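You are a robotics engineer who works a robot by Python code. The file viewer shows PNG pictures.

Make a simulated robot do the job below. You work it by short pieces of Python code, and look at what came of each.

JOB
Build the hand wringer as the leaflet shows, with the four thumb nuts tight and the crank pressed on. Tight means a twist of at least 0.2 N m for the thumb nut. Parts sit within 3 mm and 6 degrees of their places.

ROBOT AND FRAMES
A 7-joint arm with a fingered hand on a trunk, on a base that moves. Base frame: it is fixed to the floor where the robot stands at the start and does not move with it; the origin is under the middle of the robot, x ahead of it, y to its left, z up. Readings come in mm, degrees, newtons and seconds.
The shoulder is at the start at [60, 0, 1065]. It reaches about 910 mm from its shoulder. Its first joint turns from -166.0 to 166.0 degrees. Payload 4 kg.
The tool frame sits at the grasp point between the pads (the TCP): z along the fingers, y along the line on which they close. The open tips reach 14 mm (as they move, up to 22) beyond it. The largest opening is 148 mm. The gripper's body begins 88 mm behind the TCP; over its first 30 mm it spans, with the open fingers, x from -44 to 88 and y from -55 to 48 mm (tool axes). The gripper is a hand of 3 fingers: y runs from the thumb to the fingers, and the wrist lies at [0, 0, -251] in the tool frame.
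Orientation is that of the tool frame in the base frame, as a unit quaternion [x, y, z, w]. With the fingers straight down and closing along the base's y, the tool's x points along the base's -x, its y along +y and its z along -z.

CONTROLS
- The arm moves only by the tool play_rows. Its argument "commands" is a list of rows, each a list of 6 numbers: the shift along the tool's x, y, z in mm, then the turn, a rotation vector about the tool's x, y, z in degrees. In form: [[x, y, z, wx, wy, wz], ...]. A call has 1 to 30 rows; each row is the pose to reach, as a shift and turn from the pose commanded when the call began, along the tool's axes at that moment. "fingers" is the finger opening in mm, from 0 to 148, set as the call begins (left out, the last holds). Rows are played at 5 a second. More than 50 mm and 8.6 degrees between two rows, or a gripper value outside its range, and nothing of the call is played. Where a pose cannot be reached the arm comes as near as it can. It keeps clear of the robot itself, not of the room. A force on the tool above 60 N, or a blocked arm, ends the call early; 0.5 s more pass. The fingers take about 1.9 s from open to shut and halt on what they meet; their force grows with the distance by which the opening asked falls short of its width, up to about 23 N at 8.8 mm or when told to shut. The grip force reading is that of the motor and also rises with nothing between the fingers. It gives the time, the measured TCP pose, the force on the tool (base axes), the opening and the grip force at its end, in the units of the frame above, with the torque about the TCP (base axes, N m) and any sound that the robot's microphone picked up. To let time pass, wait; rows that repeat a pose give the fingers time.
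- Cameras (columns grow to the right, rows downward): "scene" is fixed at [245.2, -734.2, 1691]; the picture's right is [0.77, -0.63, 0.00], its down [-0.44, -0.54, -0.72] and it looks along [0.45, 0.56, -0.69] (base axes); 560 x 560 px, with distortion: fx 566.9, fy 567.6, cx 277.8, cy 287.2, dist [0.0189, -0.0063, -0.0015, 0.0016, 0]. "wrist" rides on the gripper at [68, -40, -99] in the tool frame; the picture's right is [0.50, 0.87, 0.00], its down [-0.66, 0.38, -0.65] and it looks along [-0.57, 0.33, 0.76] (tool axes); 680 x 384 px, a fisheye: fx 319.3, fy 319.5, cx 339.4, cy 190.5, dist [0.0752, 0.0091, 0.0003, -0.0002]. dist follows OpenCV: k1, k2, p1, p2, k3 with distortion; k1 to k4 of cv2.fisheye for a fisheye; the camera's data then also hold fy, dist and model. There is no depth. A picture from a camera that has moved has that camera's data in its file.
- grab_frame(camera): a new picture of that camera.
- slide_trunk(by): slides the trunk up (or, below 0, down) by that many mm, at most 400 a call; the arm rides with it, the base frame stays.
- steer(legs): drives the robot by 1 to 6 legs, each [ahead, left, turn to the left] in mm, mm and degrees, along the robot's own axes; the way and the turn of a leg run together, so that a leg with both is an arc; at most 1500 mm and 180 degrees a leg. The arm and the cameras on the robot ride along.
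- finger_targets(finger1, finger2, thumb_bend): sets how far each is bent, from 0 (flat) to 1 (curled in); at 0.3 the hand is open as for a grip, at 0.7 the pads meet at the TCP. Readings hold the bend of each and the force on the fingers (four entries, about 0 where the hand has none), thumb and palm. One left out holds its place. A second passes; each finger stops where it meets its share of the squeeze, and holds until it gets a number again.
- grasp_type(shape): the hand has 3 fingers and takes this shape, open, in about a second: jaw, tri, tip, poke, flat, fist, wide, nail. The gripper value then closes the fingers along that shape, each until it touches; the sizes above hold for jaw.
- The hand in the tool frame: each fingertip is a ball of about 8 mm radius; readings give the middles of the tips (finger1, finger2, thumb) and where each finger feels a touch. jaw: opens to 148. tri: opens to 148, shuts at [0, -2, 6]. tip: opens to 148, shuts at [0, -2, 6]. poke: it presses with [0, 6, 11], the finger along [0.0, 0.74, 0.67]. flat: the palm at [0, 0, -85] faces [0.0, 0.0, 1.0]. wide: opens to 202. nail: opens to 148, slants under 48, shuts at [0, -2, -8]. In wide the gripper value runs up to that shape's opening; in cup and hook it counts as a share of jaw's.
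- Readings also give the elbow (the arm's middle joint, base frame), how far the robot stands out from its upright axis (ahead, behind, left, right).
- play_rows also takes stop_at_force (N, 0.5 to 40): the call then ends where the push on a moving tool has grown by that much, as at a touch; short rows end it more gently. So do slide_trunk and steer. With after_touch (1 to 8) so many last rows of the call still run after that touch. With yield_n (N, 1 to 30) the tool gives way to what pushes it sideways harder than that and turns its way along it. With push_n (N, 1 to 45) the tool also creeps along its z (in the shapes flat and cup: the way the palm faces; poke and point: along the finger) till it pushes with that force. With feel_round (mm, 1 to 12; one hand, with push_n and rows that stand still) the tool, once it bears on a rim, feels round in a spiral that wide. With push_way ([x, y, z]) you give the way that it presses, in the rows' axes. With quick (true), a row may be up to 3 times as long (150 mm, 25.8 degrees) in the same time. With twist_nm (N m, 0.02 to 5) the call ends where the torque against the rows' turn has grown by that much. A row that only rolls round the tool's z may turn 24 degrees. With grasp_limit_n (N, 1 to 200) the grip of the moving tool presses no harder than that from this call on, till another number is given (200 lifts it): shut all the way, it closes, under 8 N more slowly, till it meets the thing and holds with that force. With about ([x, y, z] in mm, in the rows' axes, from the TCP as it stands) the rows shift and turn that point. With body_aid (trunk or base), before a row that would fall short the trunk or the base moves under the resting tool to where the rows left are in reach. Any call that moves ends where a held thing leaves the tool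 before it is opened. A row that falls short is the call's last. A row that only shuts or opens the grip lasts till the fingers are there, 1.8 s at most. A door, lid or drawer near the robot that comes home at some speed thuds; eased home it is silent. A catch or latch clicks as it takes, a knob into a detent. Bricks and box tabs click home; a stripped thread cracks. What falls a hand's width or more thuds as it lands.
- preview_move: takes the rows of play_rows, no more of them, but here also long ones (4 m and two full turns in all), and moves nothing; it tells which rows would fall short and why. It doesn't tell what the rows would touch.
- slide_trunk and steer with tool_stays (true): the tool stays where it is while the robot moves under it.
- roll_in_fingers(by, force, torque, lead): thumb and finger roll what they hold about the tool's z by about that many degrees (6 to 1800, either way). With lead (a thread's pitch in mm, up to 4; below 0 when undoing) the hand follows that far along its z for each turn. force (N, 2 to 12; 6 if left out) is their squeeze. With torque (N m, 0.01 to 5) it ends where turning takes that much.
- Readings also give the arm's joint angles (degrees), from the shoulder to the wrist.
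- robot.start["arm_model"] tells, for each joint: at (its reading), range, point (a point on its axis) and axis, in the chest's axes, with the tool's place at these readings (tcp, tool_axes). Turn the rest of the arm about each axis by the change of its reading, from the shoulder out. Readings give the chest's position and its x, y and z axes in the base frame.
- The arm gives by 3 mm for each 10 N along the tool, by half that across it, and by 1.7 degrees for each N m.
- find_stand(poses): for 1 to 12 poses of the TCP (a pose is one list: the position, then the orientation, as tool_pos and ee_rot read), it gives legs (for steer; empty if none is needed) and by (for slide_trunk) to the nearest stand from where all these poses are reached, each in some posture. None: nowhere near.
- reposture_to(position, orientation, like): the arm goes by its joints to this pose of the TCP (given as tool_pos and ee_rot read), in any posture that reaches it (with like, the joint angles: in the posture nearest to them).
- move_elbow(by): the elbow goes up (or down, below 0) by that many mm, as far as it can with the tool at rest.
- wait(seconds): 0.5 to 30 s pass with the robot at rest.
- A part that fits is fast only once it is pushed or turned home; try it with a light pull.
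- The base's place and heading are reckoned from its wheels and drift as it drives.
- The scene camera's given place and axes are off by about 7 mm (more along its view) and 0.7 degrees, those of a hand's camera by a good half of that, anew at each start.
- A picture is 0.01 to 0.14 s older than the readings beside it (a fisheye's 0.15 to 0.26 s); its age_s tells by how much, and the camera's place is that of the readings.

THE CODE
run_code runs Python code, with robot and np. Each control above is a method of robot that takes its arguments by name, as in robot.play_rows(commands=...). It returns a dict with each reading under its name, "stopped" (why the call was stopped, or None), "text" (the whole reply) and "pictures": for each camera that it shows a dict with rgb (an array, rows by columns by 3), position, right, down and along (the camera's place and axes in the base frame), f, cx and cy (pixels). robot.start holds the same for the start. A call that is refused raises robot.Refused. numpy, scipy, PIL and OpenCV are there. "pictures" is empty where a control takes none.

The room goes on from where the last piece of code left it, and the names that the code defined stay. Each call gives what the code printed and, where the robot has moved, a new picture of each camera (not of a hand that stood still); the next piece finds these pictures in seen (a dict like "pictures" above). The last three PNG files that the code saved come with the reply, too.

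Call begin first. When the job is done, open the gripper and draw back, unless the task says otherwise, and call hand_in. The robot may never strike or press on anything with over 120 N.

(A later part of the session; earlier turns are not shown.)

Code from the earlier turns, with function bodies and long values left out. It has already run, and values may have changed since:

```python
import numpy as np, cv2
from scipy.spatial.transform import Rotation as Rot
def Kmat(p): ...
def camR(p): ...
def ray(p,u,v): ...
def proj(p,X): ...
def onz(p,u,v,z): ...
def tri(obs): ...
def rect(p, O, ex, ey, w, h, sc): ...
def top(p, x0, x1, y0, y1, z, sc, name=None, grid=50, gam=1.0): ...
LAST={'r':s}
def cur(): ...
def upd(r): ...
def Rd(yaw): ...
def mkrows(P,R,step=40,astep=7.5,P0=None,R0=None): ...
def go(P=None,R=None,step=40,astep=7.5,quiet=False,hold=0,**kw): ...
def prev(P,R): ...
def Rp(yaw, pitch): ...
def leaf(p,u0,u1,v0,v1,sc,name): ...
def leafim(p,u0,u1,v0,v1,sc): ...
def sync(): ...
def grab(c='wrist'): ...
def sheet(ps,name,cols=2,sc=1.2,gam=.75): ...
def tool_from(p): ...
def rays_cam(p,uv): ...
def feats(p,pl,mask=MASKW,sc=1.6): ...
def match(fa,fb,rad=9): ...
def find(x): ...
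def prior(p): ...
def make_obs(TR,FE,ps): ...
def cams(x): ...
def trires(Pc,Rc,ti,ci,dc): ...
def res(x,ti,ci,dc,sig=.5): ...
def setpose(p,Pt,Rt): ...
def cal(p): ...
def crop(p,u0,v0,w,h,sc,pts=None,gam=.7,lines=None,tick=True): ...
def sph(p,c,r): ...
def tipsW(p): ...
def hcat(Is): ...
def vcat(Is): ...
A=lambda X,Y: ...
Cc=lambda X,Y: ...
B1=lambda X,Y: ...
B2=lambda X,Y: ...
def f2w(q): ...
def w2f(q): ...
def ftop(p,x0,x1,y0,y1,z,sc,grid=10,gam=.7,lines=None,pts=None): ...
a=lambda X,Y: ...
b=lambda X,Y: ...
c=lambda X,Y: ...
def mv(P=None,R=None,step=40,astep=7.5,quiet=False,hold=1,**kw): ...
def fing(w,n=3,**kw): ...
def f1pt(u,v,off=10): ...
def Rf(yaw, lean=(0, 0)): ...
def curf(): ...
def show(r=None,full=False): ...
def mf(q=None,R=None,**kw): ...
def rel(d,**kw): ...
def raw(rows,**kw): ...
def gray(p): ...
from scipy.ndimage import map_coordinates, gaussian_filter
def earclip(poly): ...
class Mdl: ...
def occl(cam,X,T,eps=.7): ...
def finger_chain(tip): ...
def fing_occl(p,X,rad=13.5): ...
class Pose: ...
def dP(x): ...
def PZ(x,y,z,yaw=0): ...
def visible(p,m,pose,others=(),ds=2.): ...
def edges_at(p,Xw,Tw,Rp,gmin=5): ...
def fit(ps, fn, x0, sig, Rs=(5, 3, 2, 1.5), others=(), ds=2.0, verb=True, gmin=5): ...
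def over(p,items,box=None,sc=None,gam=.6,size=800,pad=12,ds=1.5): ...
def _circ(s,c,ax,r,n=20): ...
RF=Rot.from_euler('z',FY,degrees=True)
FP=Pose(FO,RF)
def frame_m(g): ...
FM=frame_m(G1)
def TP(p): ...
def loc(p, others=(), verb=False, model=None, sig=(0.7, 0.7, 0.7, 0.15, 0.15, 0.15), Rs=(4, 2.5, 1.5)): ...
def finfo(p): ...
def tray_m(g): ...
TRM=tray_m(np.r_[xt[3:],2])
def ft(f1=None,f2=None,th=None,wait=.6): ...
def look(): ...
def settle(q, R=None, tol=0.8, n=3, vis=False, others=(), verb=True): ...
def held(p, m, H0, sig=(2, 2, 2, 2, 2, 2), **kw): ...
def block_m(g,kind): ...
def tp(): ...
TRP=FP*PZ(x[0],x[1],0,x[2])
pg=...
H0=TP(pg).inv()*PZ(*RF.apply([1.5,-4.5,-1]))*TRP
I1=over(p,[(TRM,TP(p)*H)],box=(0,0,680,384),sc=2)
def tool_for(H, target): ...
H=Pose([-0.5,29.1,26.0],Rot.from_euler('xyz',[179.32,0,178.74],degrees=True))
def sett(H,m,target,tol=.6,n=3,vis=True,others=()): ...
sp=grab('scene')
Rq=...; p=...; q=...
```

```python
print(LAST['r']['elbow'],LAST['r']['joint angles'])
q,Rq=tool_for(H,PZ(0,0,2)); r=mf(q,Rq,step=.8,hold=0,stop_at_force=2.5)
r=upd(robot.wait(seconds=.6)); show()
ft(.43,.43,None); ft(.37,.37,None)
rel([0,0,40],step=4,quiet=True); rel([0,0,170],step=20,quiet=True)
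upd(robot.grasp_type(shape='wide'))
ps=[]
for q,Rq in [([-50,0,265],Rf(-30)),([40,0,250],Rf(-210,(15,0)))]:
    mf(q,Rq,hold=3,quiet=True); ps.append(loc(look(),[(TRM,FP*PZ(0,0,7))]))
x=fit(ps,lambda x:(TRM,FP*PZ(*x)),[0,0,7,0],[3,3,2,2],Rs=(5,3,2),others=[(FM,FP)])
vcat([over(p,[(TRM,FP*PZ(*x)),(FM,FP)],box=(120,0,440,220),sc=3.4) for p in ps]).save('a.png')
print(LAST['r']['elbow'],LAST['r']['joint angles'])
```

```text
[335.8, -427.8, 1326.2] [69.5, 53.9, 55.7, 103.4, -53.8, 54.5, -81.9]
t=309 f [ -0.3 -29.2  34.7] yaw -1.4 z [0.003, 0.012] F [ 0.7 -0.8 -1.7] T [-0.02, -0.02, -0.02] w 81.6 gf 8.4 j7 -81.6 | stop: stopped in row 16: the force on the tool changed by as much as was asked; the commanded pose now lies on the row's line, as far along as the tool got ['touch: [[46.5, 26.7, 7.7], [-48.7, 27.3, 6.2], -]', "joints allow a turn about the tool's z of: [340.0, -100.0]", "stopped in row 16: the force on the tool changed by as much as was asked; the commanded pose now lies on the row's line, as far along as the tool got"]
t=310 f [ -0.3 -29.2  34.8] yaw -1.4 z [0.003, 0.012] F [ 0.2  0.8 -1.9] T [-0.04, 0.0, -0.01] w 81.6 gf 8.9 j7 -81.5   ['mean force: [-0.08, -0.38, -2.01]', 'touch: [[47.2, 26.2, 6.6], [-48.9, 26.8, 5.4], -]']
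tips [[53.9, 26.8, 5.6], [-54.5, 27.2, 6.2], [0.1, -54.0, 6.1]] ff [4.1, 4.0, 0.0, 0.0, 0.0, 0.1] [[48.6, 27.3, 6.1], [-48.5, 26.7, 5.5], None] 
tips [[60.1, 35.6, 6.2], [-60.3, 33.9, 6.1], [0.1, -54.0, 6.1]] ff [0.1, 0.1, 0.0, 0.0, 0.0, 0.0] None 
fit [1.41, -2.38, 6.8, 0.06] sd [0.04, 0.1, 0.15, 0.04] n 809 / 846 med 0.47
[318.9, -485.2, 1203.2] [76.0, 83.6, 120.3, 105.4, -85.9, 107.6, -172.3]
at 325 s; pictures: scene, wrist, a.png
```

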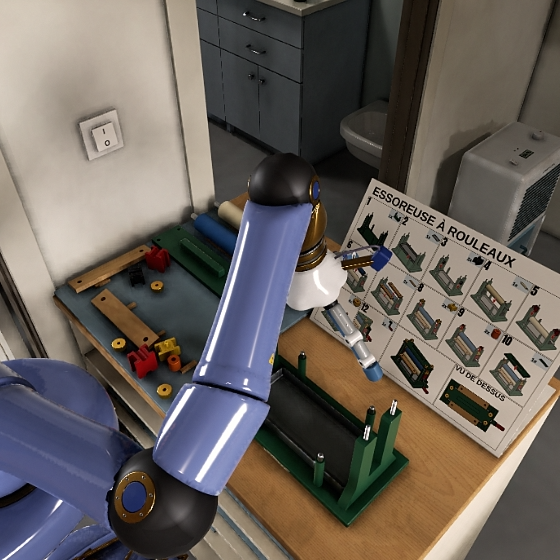

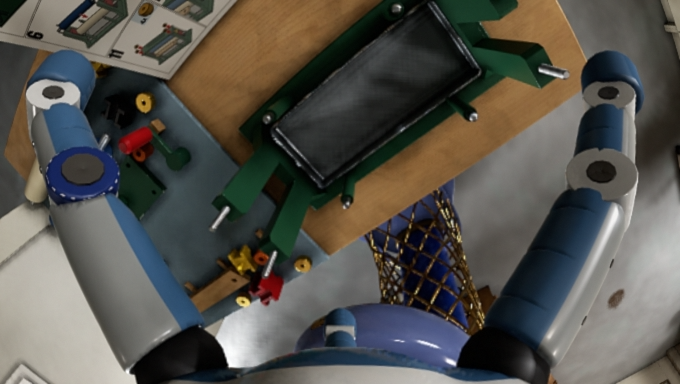

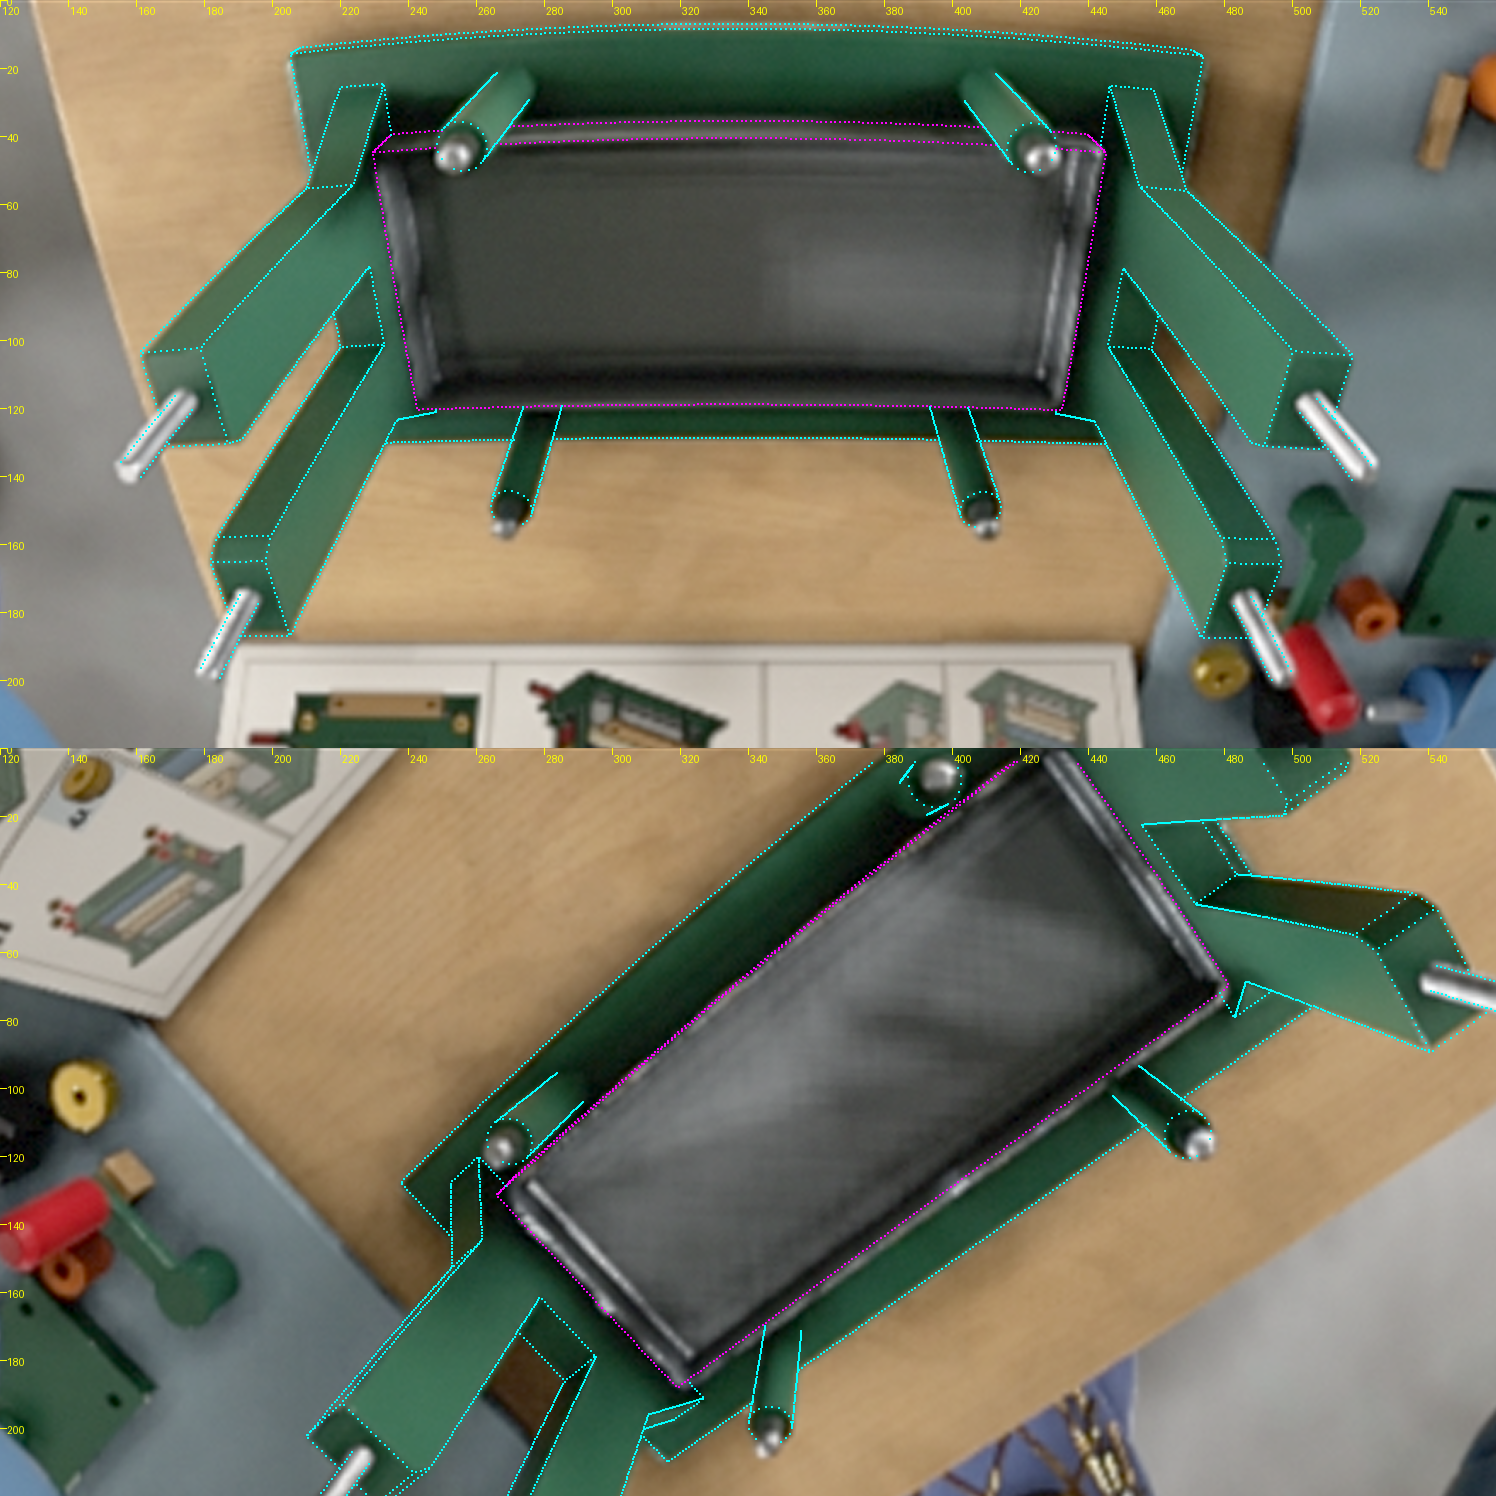

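```python
def yawof(R):
    M=(RF.inv()*R*Rd(0).inv()); q=M.as_quat(); y=np.degrees(2*np.arctan2(q[2],q[3])); return (y+285)%360-285
_mv=mv
def mv(P=None,R=None,**kw):
    p0,r0=cur()
    if R is not None:
        y0,y1=yawof(r0),yawof(R)
        if abs(y1-y0)>120:
            Pm=p0 if P is None else (p0+np.array(P))/2; k2=dict(kw); k2.update(quiet=True,hold=0)
            r=_mv(Pm,Rot.concatenate([Rot.from_euler('z',(y1-y0)/2,degrees=True)*r0,Rot.from_euler('z',-(y1-y0)/2,degrees=True)*R]).mean(),**k2)
            if r['stopped']: return r
    return _mv(P,R,**kw)
show()
_mv(f2w([0,0,280]),Rf(40)); _mv(f2w([0,0,280]),Rf(-90))
print(LAST['r']['elbow'],LAST['r']['joint angles'])
r=upd(robot.move_elbow(by=300)); show(); print(LAST['r']['elbow'],LAST['r']['joint angles'])
```

```text
t=325 f [ 17.8   0.1 253.8] yaw 109.7 z [0.229, -0.084] F [-0.3  0.2 -0.7] T [0.04, 0.0, 0.0] w 201.3 gf 0.1 j7 -172.3   ['out of reach, approached as far as the arm can: row 19 (row 19: joint 7 at its end (1 is at the shoulder); short by 1.0 mm and 3.0 degrees)', "joints allow a turn about the tool's z of: [350.0, 0.0]"]
t=327 f [  2.4   0.  279.9] yaw 39.9 z [-0.002, -0.007] F [ 0.8 -0.7  0.7] T [0.0, 0.01, 0.0] w 201.3 gf 0.1 j7 -115.6   ["joints allow a turn about the tool's z of: [320.0, -60.0]"]
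t=331 f [ -1.    0.2 279.3] yaw -89.7 z [-0.006, 0.0] F [ 0.4 -0.3  0. ] T [0.02, -0.05, 0.03] w 201.3 gf 0.1 j7 -0.9   ["joints allow a turn about the tool's z of: [190.0, -190.0]"]
[284.0, -372.4, 1407.2] [77.7, 37.3, 77.9, 91.0, -36.6, 82.2, -0.9]
t=333 f [ -1.4   0.3 280.7] yaw -89.5 z [-0.004, 0.002] F [ 0.1 -0.7 -0.3] T [-0.02, -0.01, 0.01] w 201.3 gf 0.0 j7 -23.2   ['out of reach, approached as far as the arm can: row 1']
[308.5, -261.3, 1453.8] [48.8, 18.4, 28.4, 91.2, -9.0, 72.9, -23.2]
at 333 s; pictures: scene, wrist
```

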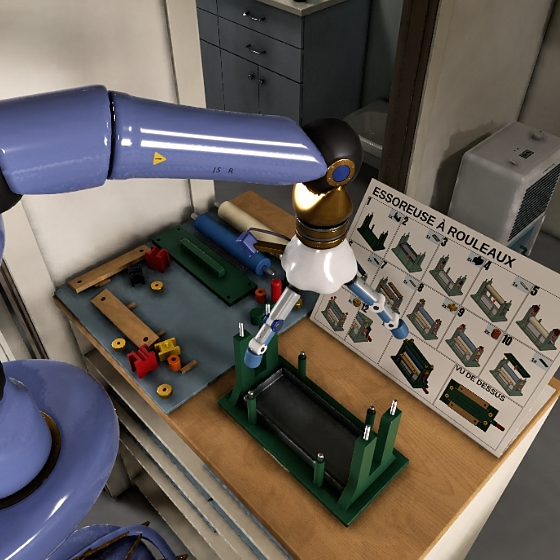

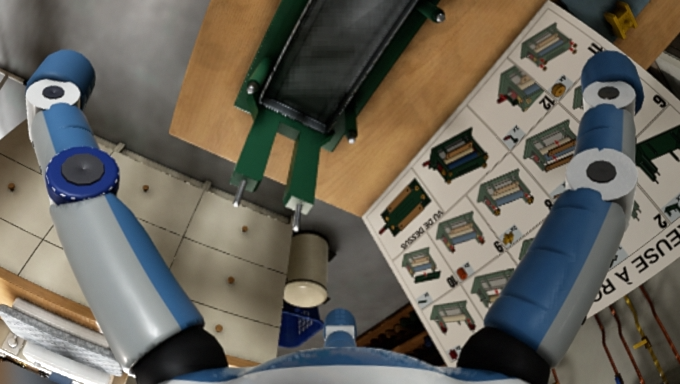

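```python
ps2=[ps[0]]
for q,Rq in [([10,0,235],Rf(-210,(25,0))),([30,-30,260],Rf(-120,(0,20))),([0,30,260],Rf(60,(0,-20)))]:
    mf(q,Rq,hold=3); ps2.append(loc(look(),[(TRM,FP*PZ(0,0,7))]))
for p in ps2: fit([p],lambda x:(TRM,FP*PZ(*x)),[1,-2,7,0],[3,3,.5,2],Rs=(4,3,2),others=[(FM,FP)])
x=fit(ps2,lambda x:(TRM,FP*PZ(*x)),[0,0,7,0],[3,3,2,2],Rs=(5,3,2),others=[(FM,FP)])
ftop(ps2[1],-70,70,-140,140,36.2,5.5,lines=[[(-60,s*117.65),(60,s*117.65)] for s in(-1,1)]+[[(s*51.3,-100),(s*51.3,100)] for s in(-1,1)]).save('a.png')
```

```text
t=338 f [ 10.1   1.8 236.3] yaw 152.8 z [0.425, 0.002] F [ 1.  -0.1 -0.1] T [0.0, -0.03, 0.0] w 201.3 gf 0.2 j7 67.1   ['mean force: [-0.05, 0.2, -0.35]', "joints allow a turn about the tool's z of: [110.0, -310.0]"]
t=341 f [ 30.7 -31.5 259.9] yaw -118.6 z [0.001, 0.348] F [ 0.1  1.1 -0.3] T [0.0, 0.0, -0.01] w 201.3 gf 0.1 j7 -3.3   ['mean force: [0.09, -0.13, 0.24]', "joints allow a turn about the tool's z of: [190.0, -210.0]"]
t=347 f [ -1.4  30.4 260.4] yaw 61.5 z [-0.001, -0.348] F [-0.4  0.3  0.8] T [0.02, -0.03, -0.03] w 201.3 gf 0.0 j7 -140.9   ['mean force: [-0.01, 0.12, 0.14]', "joints allow a turn about the tool's z of: [320.0, -50.0]"]
fit [1.33, -3.6, 7.51, 0.08] sd [0.12, 0.13, 0.27, 0.06] n 394 / 416 med 0.37
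fit [1.96, -2.97, 6.79, 0.13] sd [0.07, 0.15, 0.27, 0.05] n 316 / 320 med 0.38
fit [1.68, -2.03, 8.11, 0.16] sd [0.07, 0.21, 0.34, 0.06] n 248 / 248 med 0.24
fit [1.36, -3.92, 8.23, 0.18] sd [0.06, 0.19, 0.34, 0.06] n 242 / 242 med 0.21
fit [1.66, -3.2, 6.8, 0.14] sd [0.03, 0.07, 0.12, 0.03] n 1205 / 1229 med 0.40
at 347 s; pictures: scene, wrist, a.png
```

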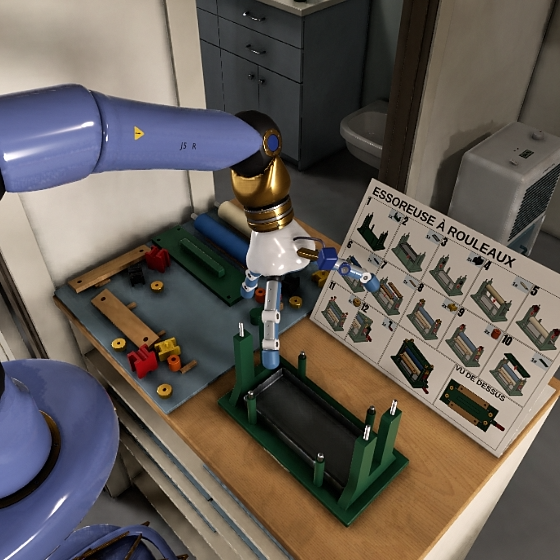

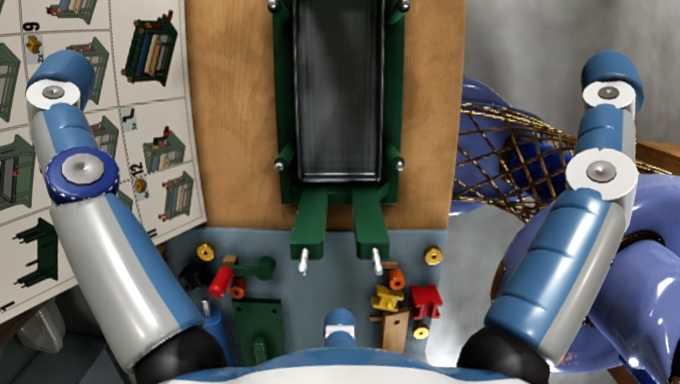

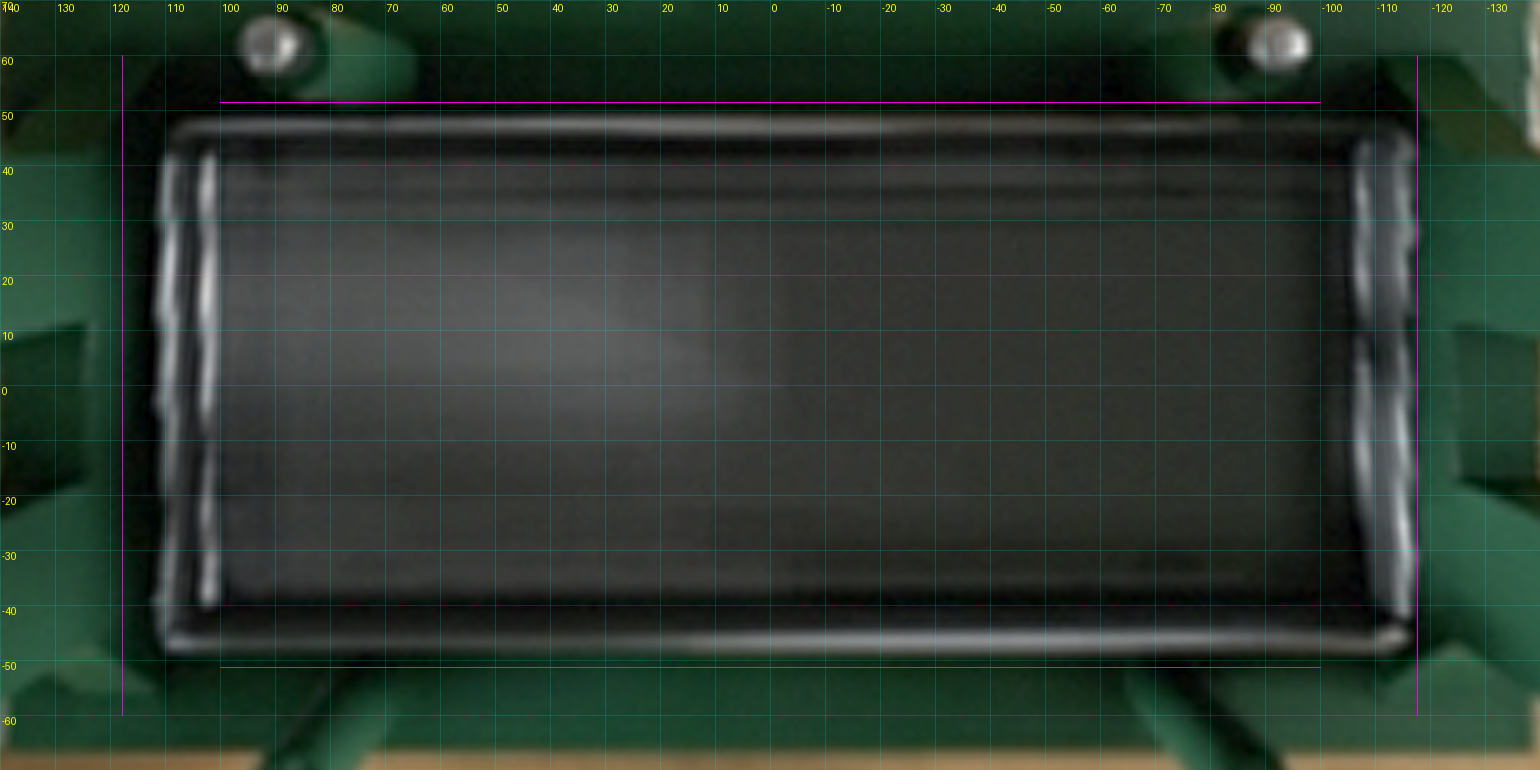

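```python
mf([0,20,265],Rf(-180),quiet=True)
upd(robot.grasp_type(shape='jaw')); ft(.5,.5,.34,wait=1.5)
mf([0,20,120],Rf(-180),hold=2,step=25,quiet=True)
TRP=FP*PZ(1,-3,7)
def trayfit(p):
    p=loc(p,[(TRM,TRP)]); x=fit([p],lambda x:(TRM,FP*PZ(*x)),[1,-2,7,0],[3,3,.5,2],Rs=(6,4,3,2),others=[(FM,FP)]); return p,x
p=settle([0,20,55],Rf(-180),vis=True,others=[(TRM,TRP)])
r=mf([0,20,35.5],step=1.5,stop_at_force=2,hold=2)
p,x=trayfit(look()); print(finfo(p),[w2f(t) for t in tipsW(p)])
over(p,[(TRM,FP*PZ(*x)),(FM,FP)],box=(0,0,680,384),sc=2.2).save('a.png')
```

```text
tips [[39.4, 21.8, 6.0], [-38.9, 22.5, 6.6], [0.0, -78.3, 4.9]] ff [0.1, 0.1, 0.1, 0.0, 0.1, 0.1] None 
settle 3 err [ 0.  -0.7 -1. ] [0.15, -0.06, -0.11]
t=372 f [-0.9 20.2 49.5] yaw 179.9 z [-0.0, -0.006] F [-0.8  1.   2.2] T [-0.04, -0.04, -0.04] w 92.5 gf 1.4 j7 71.8 | stop: stopped in row 9: the force on the tool changed by as much as was asked; the commanded pose now lies on the row's line, as far along as the tool got ['touch: [[45.4, 21.0, 11.9], [-44.6, 19.5, 12.3], -]', "joints allow a turn about the tool's z of: [160.0, -290.0]", "stopped in row 9: the force on the tool changed by as much as was asked; the commanded pose now lies on the row's line, as far along as the tool got"]
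fit [-0.12, -3.96, 7.17, 0.72] sd [0.1, 0.12, 0.15, 0.08] n 152 / 166 med 0.38
[-0.67, 19.81, 48.37] rot [0.33, 0.14, 179.87] corr [-0.2, 0.1, -1.4, -0.0, -0.1, -0.1] [array([38. , -2.5, 41.3]), array([-40. ,  -2.7,  42.8]), array([-0.3, 98.1, 41.6])]
at 372 s; pictures: scene, wrist, a.png
```

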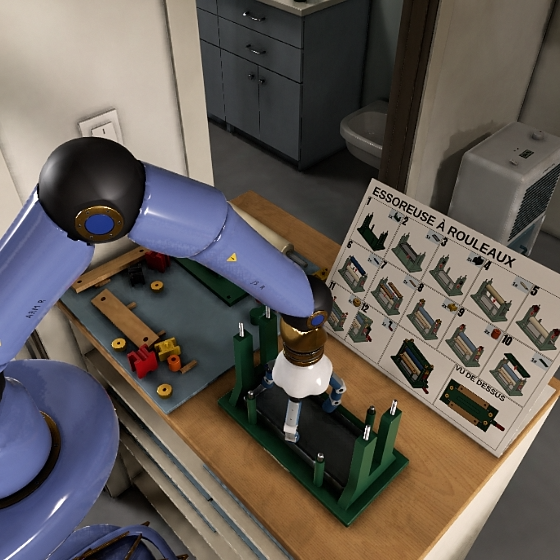

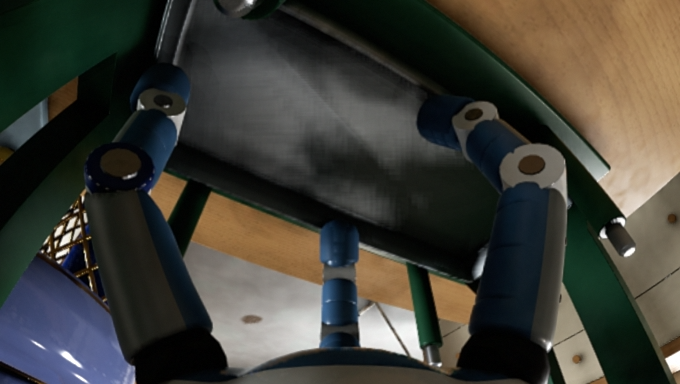

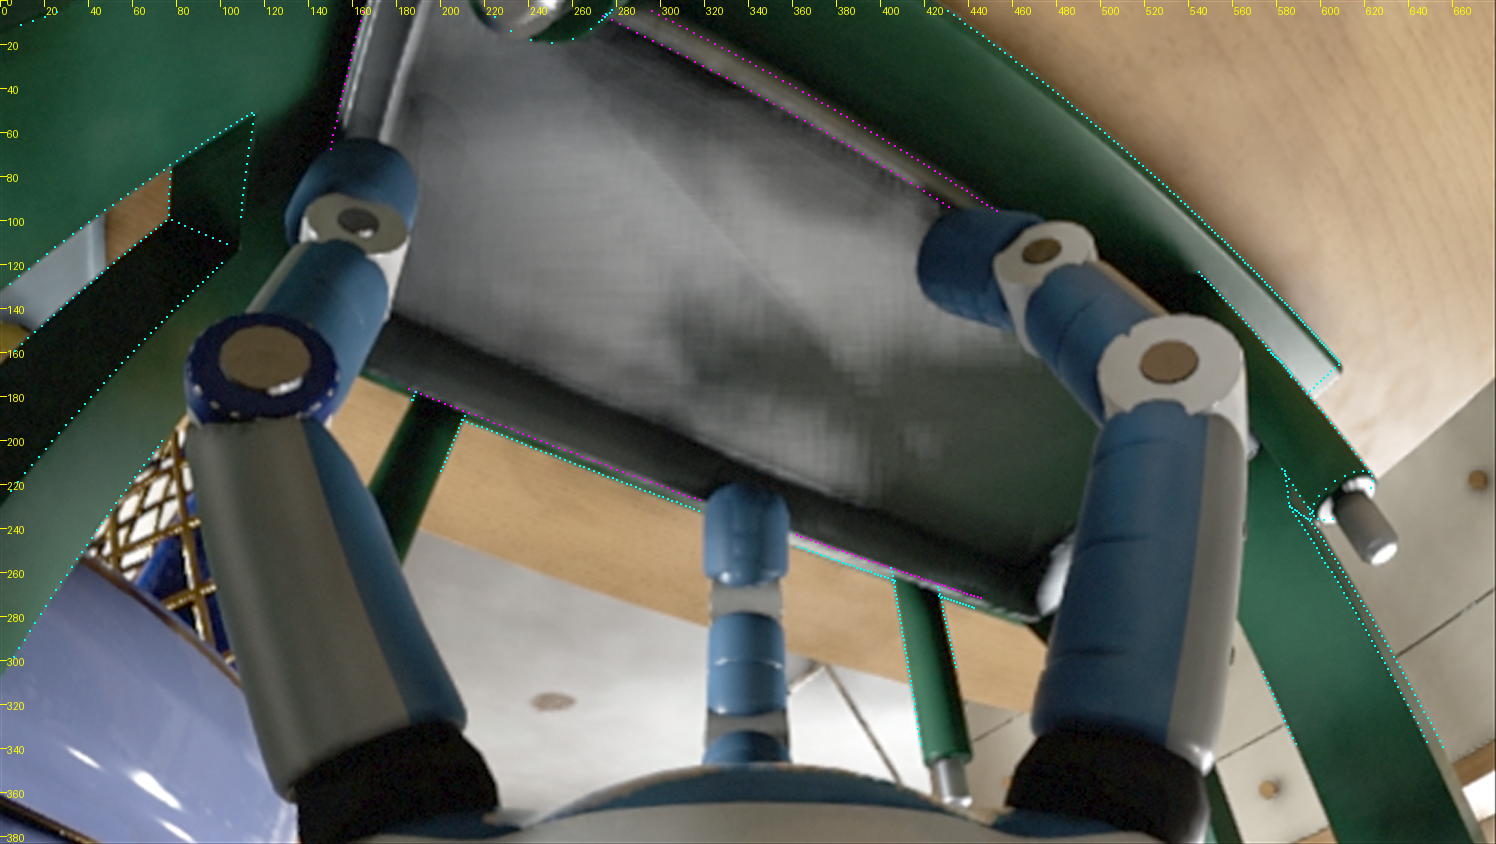

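```python
ft(.63,.63,.35,wait=.8)
r=mf([0,20,36],step=1.5,stop_at_force=2,hold=2)
p,x=trayfit(look()); print(finfo(p),[w2f(t) for t in tipsW(p)])
for tb in (.33,.32,.31,.30,.29):
    ft(th=tb,wait=.5); p,x=trayfit(look()); print(tb,w2f(tipsW(p)[2]))
    if x[1]>-1.3: break
over(p,[(TRM,FP*PZ(*x)),(FM,FP)],box=(0,0,680,384),sc=2.2).save('a.png')
```

```text
tips [[30.6, 16.4, 6.3], [-17.9, 11.6, 5.6], [-0.6, -76.0, 5.8]] ff [0.0, 0.1, 0.0, 0.0, 0.1, 0.0] None 
t=376 f [ 1.1 18.8 36.6] yaw 179.9 z [-0.002, -0.004] F [0.  0.1 0.4] T [-0.03, 0.02, -0.02] w 76.2 gf 0.1 j7 72.1   ['mean force: [0.03, -0.33, -0.08]', "joints allow a turn about the tool's z of: [160.0, -290.0]"]
fit [0.32, -3.65, 6.79, 1.01] sd [0.07, 0.1, 0.1, 0.06] n 169 / 178 med 0.59
[0.54, 20.32, 34.7] rot [0.07, 0.09, 179.9] corr [-0.6, 1.0, -1.4, 0.1, -0.2, -0.0] [array([23.7,  7.9, 27.7]), array([-17.4,   8.7,  29.1]), array([ 0.1, 96.3, 28.8])]
tips [[21.6, 11.4, 6.8], [-17.9, 11.6, 5.6], [-0.3, -81.1, 5.2]] ff [0.1, 0.0, 0.1, 0.1, 0.0, 0.0] None 
fit [0.82, 0.56, 6.61, -0.07] sd [0.05, 0.1, 0.1, 0.04] n 190 / 198 med 0.27
0.33 [ -0.2 102.   29.6]
at 378 s; pictures: scene, wrist, a.png
```

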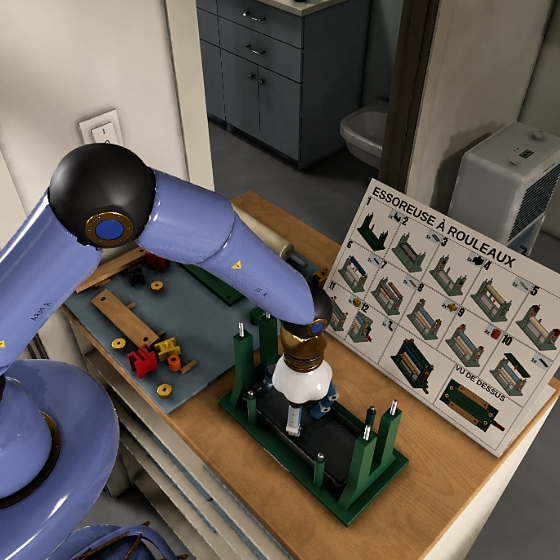

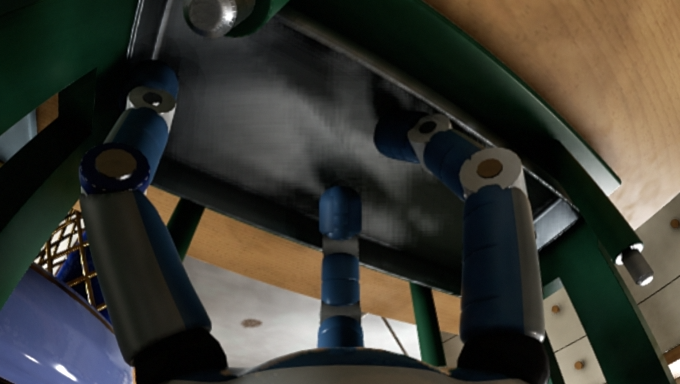

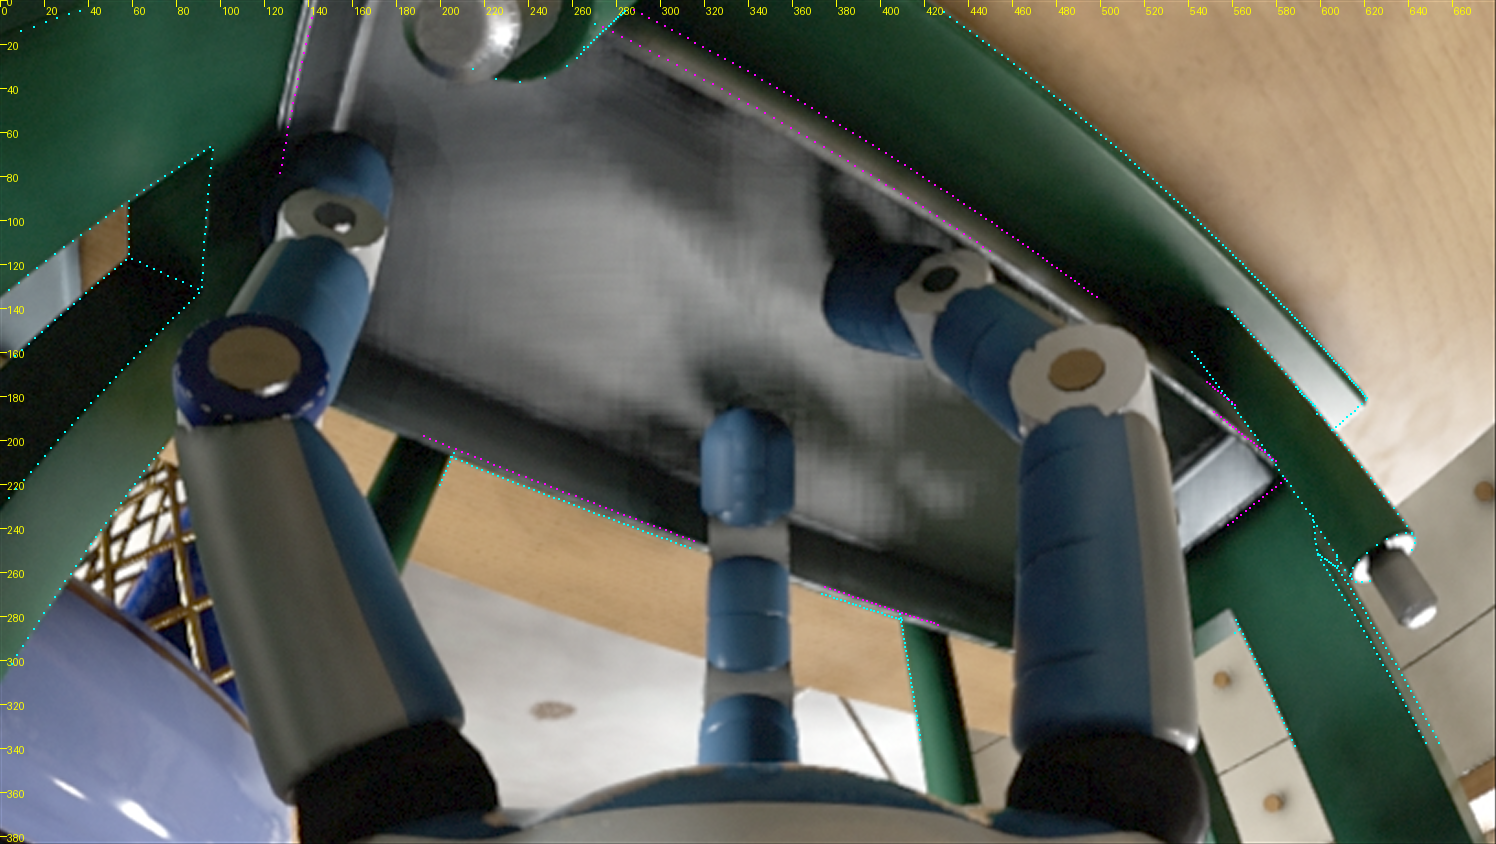

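```python
ft(th=.42,wait=.6)
rel([0,0,40],step=5,quiet=True); mf([0,10,250],step=25,quiet=True)
upd(robot.grasp_type(shape='wide'))
def traycheck():
    mf([10,0,235],Rf(-210,(25,0)),hold=3,quiet=True); p=loc(look(),[(TRM,FP*PZ(0,0,7))])
    x=fit([p],lambda x:(TRM,FP*PZ(*x)),[0,1,7,0],[3,3,.3,2],Rs=(4,3,2),others=[(FM,FP)])
    ftop(p,-70,70,-140,140,36.2,5.5,lines=[[(-60,s*117.65),(60,s*117.65)] for s in(-1,1)]+[[(s*51.3,-100),(s*51.3,100)] for s in(-1,1)]).save('a.png'); return x
x=traycheck()
```

```text
tips [[21.6, 11.4, 6.8], [-17.9, 11.6, 5.6], [-0.1, -59.0, 6.5]] ff [0.0, 0.0, 0.0, 0.0, 0.0, 0.0] None 
fit [-1.36, 3.27, 6.7, -0.03] sd [0.06, 0.14, 0.21, 0.05] n 317 / 320 med 0.18
at 387 s; pictures: scene, wrist, a.png
```

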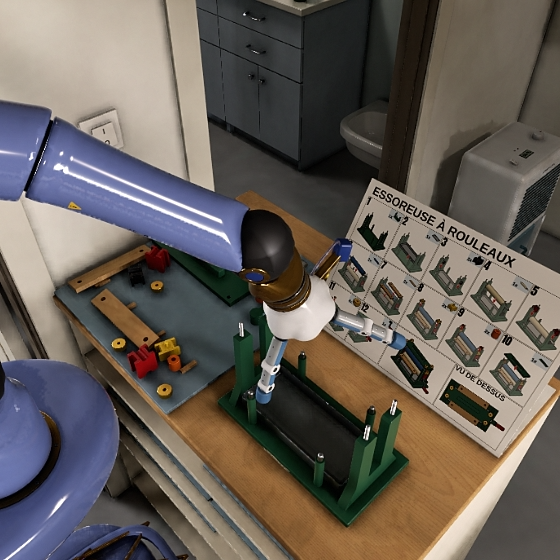

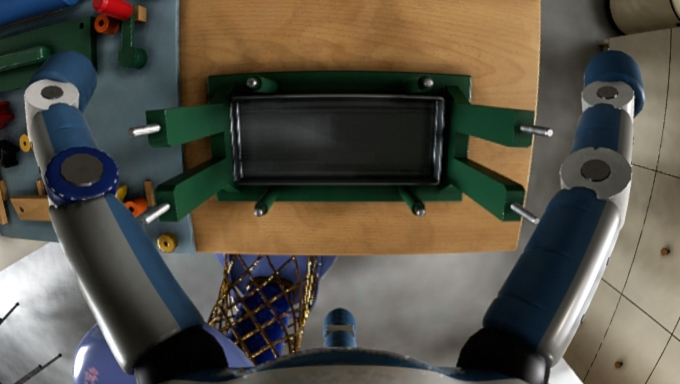

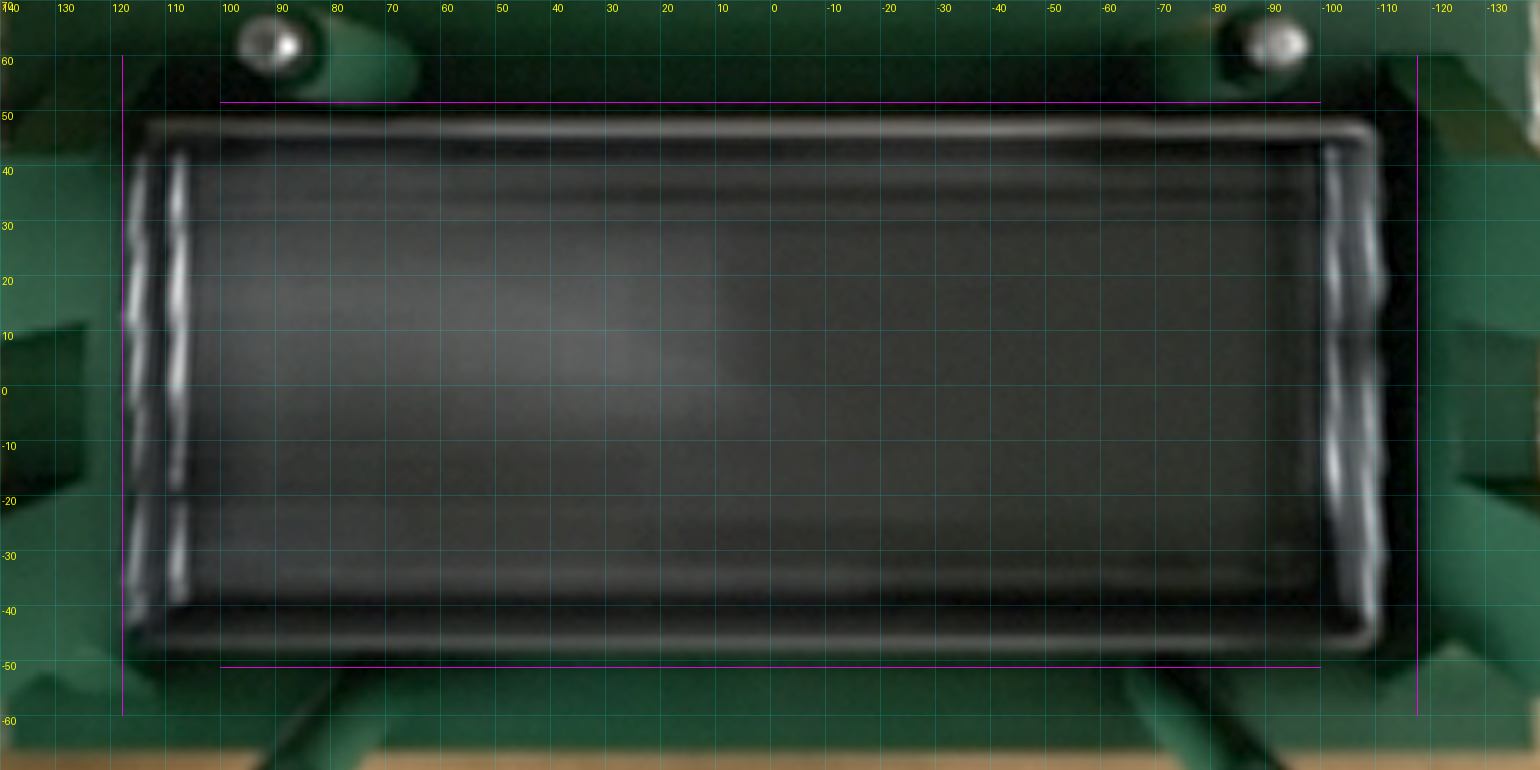

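```python
mf([0,-15,265],Rf(0),quiet=True)
upd(robot.grasp_type(shape='jaw')); ft(.63,.63,.35,wait=2)
TRP=FP*PZ(0,3.2,7)
mf([0,-15,120],Rf(0),hold=2,step=25,quiet=True)
p=settle([0,-17,55],Rf(0),vis=True,others=[(TRM,TRP)])
r=mf([0,-17,36],step=1.5,stop_at_force=2,hold=2)
def prof(p):
    im=rect(p,f2w([-18,-125,36.2]),RF.apply([0,1,0]),RF.apply([-1,0,0]),25,14,10).astype(float).mean((0,2)); return im
p=loc(look(),[(TRM,TRP)]); print(finfo(p),w2f(tipsW(p)[2])); pr0=prof(p); print(np.round(pr0[::5]))
ftop(p,-60,40,-135,-75,36.2,10).save('a.png')
```

```text
tips [[18.3, 10.7, 6.5], [-17.8, 10.1, 6.3], [0.4, -76.2, 6.0]] ff [0.0, 0.0, 0.1, 0.0, 0.0, 0.1] None 
settle 3 err [ 0.4  0.4 -0.6] [-0.25, -0.09, 0.03]
t=412 f [ -0.4 -16.7  36.2] yaw 0.0 z [-0.0, -0.006] F [0.6 0.3 0. ] T [-0.02, -0.02, -0.02] w 73.3 gf 0.1 j7 -94.7   ['mean force: [-0.12, 0.16, 0.04]', "joints allow a turn about the tool's z of: [340.0, -100.0]"]
[1.01, -16.68, 35.32] rot [-0.2, 0.16, 0.11] corr [1.4, 0.1, -0.9, 0.1, 0.2, 0.1] [  0.7 -92.9  29.6]
[19. 19. 20. 20. 20. 20. 21. 21. 21. 21. 20. 20. 18. 16. 15. 13. 10.  4.  1.  1.  1.  1.  1.  1.  1.  1.  1.  0.  8. 55. 61. 69. 98. 64. 57. 55. 52. 49. 47.
 45. 43. 42. 39. 37. 35. 32. 32. 40. 55. 59.]
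at 413 s; pictures: scene, wrist, a.png
```

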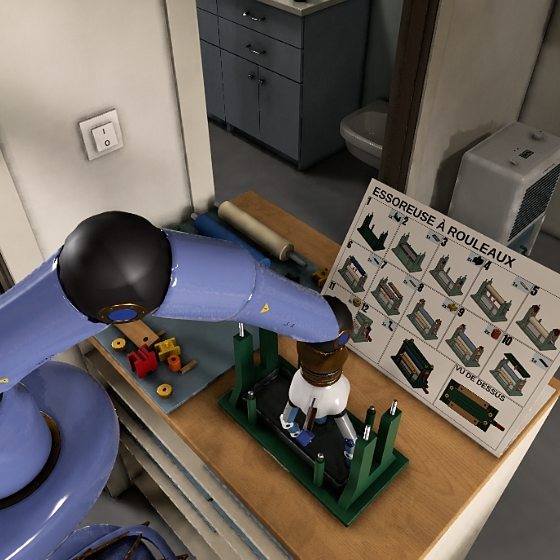

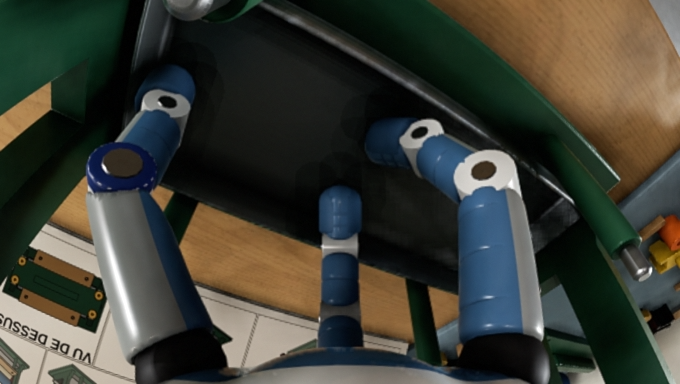

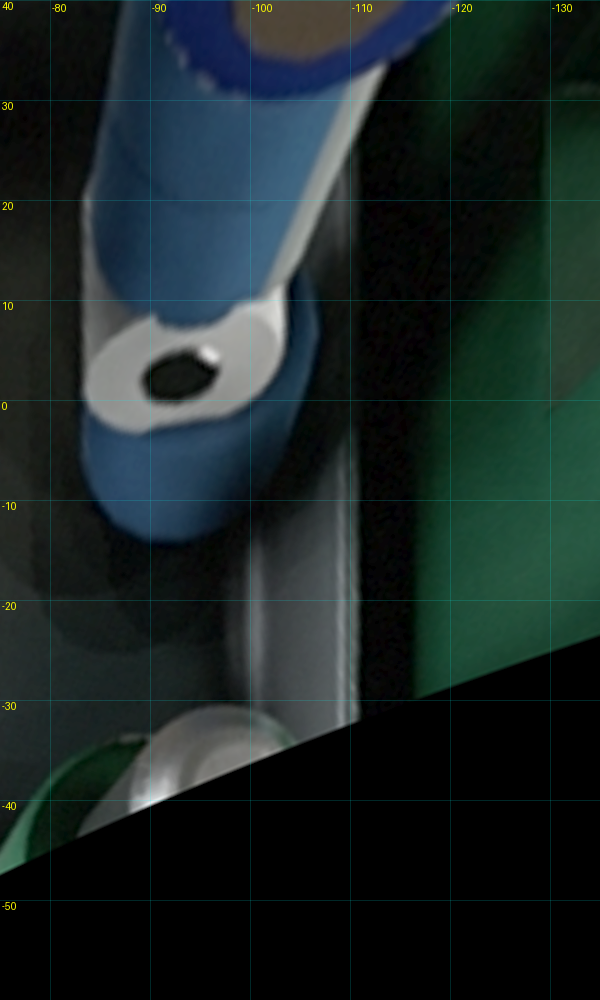

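```python
def edgeY(p):
    im=rect(p,f2w([-8,-117,36.2]),RF.apply([0,1,0]),RF.apply([-1,0,0]),10,18,10).astype(float).mean((0,2)); g=np.diff(gaussian_filter(im,1.5)); 
    j=np.where(g>.45*g.max())[0][0]; j=j+np.argmax(g[j:j+6]); return -117+(j+.5)/10
print(edgeY(p))
for i in range(14):
    raw([[0,-.2*k,0,0,0,0] for k in range(1,5)]+[[0,-.8,0,0,0,0]]*2)
    p=loc(look(),[(TRM,TRP)]); ey=edgeY(p); print(i,w2f(tipsW(p)[2]),round(ey,2),LAST['r'].get('touch'))
    if ey<-113.3: break
ftop(p,-60,40,-135,-75,36.2,8).save('a.png')
```

```text
-110.65
0 [  0.7 -93.   29.4] -110.75 None
1 [ -1.  -93.9  31.5] -110.85 None
2 [  1.  -96.   29.5] -110.75 None
3 [  0.4 -96.8  29.3] -110.75 None
4 [  0.4 -96.8  29.2] -110.75 None
5 [ -1.6 -97.4  31.3] -110.75 None
6 [ -1.2 -97.8  31.1] -110.85 None
7 [  0.1 -99.5  29.2] -110.75 None
8 [   1.  -100.3   29.8] -111.05 None
9 [   1.  -100.3   29.8] -111.05 None
10 [   0.8 -102.8   30.6] -116.65 None
at 427 s; pictures: scene, wrist, a.png
```

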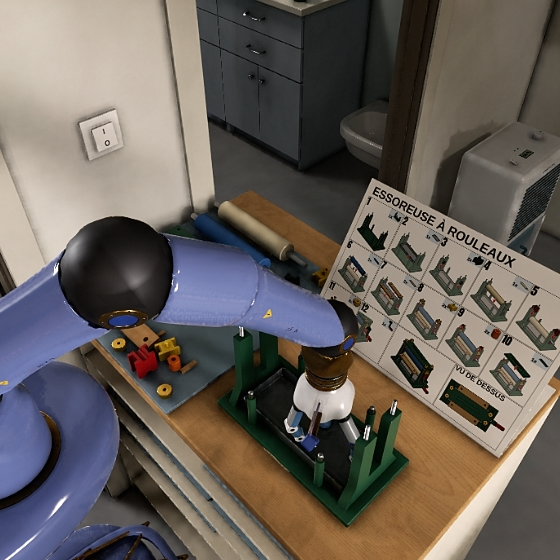

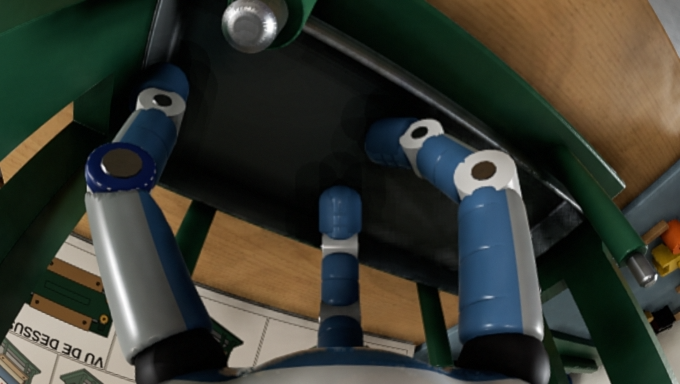

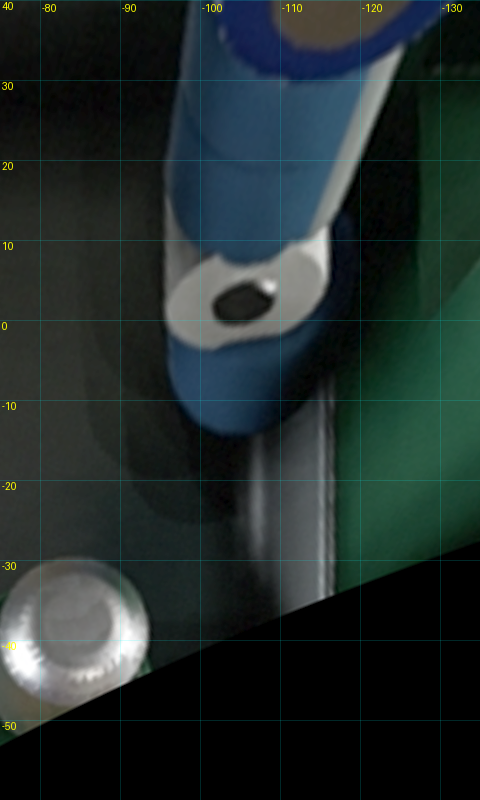

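```python
rel([0,6,0],step=1,quiet=True)
r=rel([0,0,-12],step=.5,stop_at_force=3,hold=0); r=upd(robot.wait(seconds=.5)); show()
TRP=FP*PZ(0,0,7)
p=loc(look(),[(TRM,TRP)]); print(edgeY(p))
```

```text
t=431 f [ -0.8 -20.4  34.8] yaw 0.0 z [-0.0, -0.004] F [-0.6 -0.1  0.9] T [0.04, 0.03, 0.01] w 74.1 gf 0.5 j7 -95.1 | stop: stopped in row 9: the force on the tool changed by as much as was asked; the commanded pose now lies on the row's line, as far along as the tool got ['touch: [[16.8, 9.6, 15.0], -, -]', "joints allow a turn about the tool's z of: [340.0, -100.0]", "stopped in row 9: the force on the tool changed by as much as was asked; the commanded pose now lies on the row's line, as far along as the tool got"]
t=432 f [  0.4 -19.   33.9] yaw 0.0 z [-0.0, -0.004] F [ 0.5 -0.   0.8] T [-0.01, 0.01, 0.01] w 74.1 gf 0.2 j7 -95.0   ['mean force: [0.06, 0.02, 0.68]', 'touch: [[14.9, 14.6, 14.5], [-15.1, 10.6, 15.1], -]']
-116.65
at 432 s; pictures: scene, wrist
```

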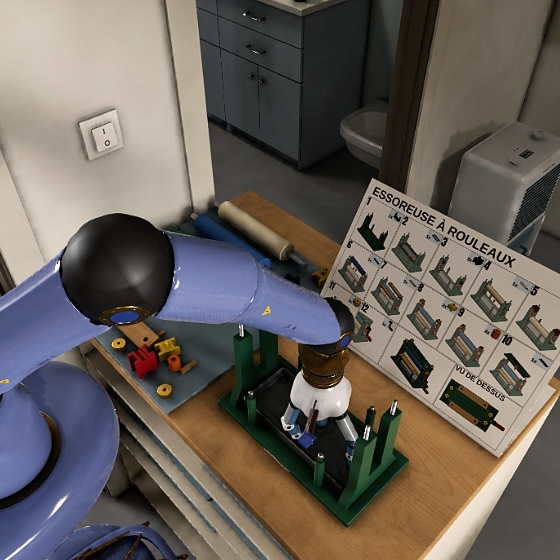

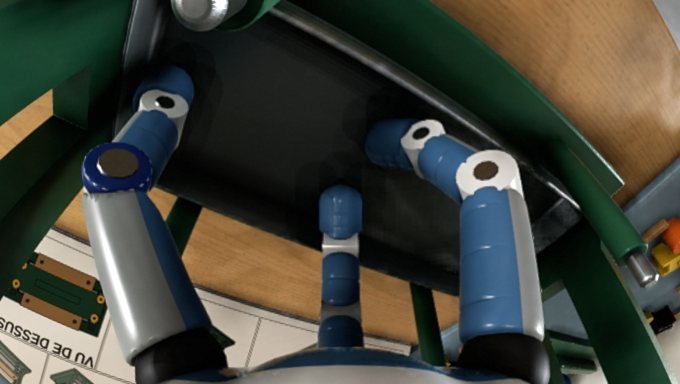

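```python
r=raw([[0,0,.5*k,0,0,0] for k in range(1,6)]+[[0,0,2.5,0,0,0]]*3); show(); print(r['finger forces'])
for i in range(12):
    p=loc(look(),[(TRM,TRP)]); ey=edgeY(p); print(i,w2f(p['P']),round(ey,2),LAST['r'].get('mean force'))
    if ey>-114.3: break
    raw([[0,.15*k,0,0,0,0] for k in range(1,5)]+[[0,.6,0,0,0,0]]*3)
```

```text
t=433 f [  0.4 -18.7  34. ] yaw -0.1 z [0.002, -0.004] F [0.6 1.9 6.1] T [0.05, -0.02, -0.03] w 73.3 gf 3.4 j7 -95.1   ['mean force: [0.33, 1.17, 6.39]', 'touch: [[16.1, 11.1, 15.2], [-16.7, 10.7, 15.0], -]', "joints allow a turn about the tool's z of: [340.0, -100.0]"]
[3.4, 2.9, 0.1, 0.1, 0.0, 0.0]
0 [  1.3 -19.3  32.9] -116.55 [0.33, 1.17, 6.39]
1 [ -1.3 -19.3  34.8] -116.75 [0.77, -0.73, 8.9]
2 [  0.7 -18.7  33.4] -116.45 [0.34, -0.98, 8.03]
3 [ -0.3 -18.1  33.9] -116.45 [-1.76, 0.63, 9.52]
4 [ -0.1 -17.4  33.3] -116.55 [-1.36, 0.83, 8.82]
5 [ -0.2 -17.4  33.4] -116.55 [-1.26, 0.39, 8.81]
6 [ -0.1 -16.7  33.2] -116.45 [-1.31, 0.23, 9.17]
7 [ -0.1 -16.2  33.2] -116.45 [-1.68, -0.95, 8.65]
8 [ -0.1 -14.8  33.1] -116.65 [0.68, 0.44, 7.93]
9 [  1.  -14.3  33.8] -116.45 None
10 [ -1.  -15.4  34.8] -108.25 [-0.14, 0.15, 1.93]
at 449 s; pictures: scene, wrist
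```

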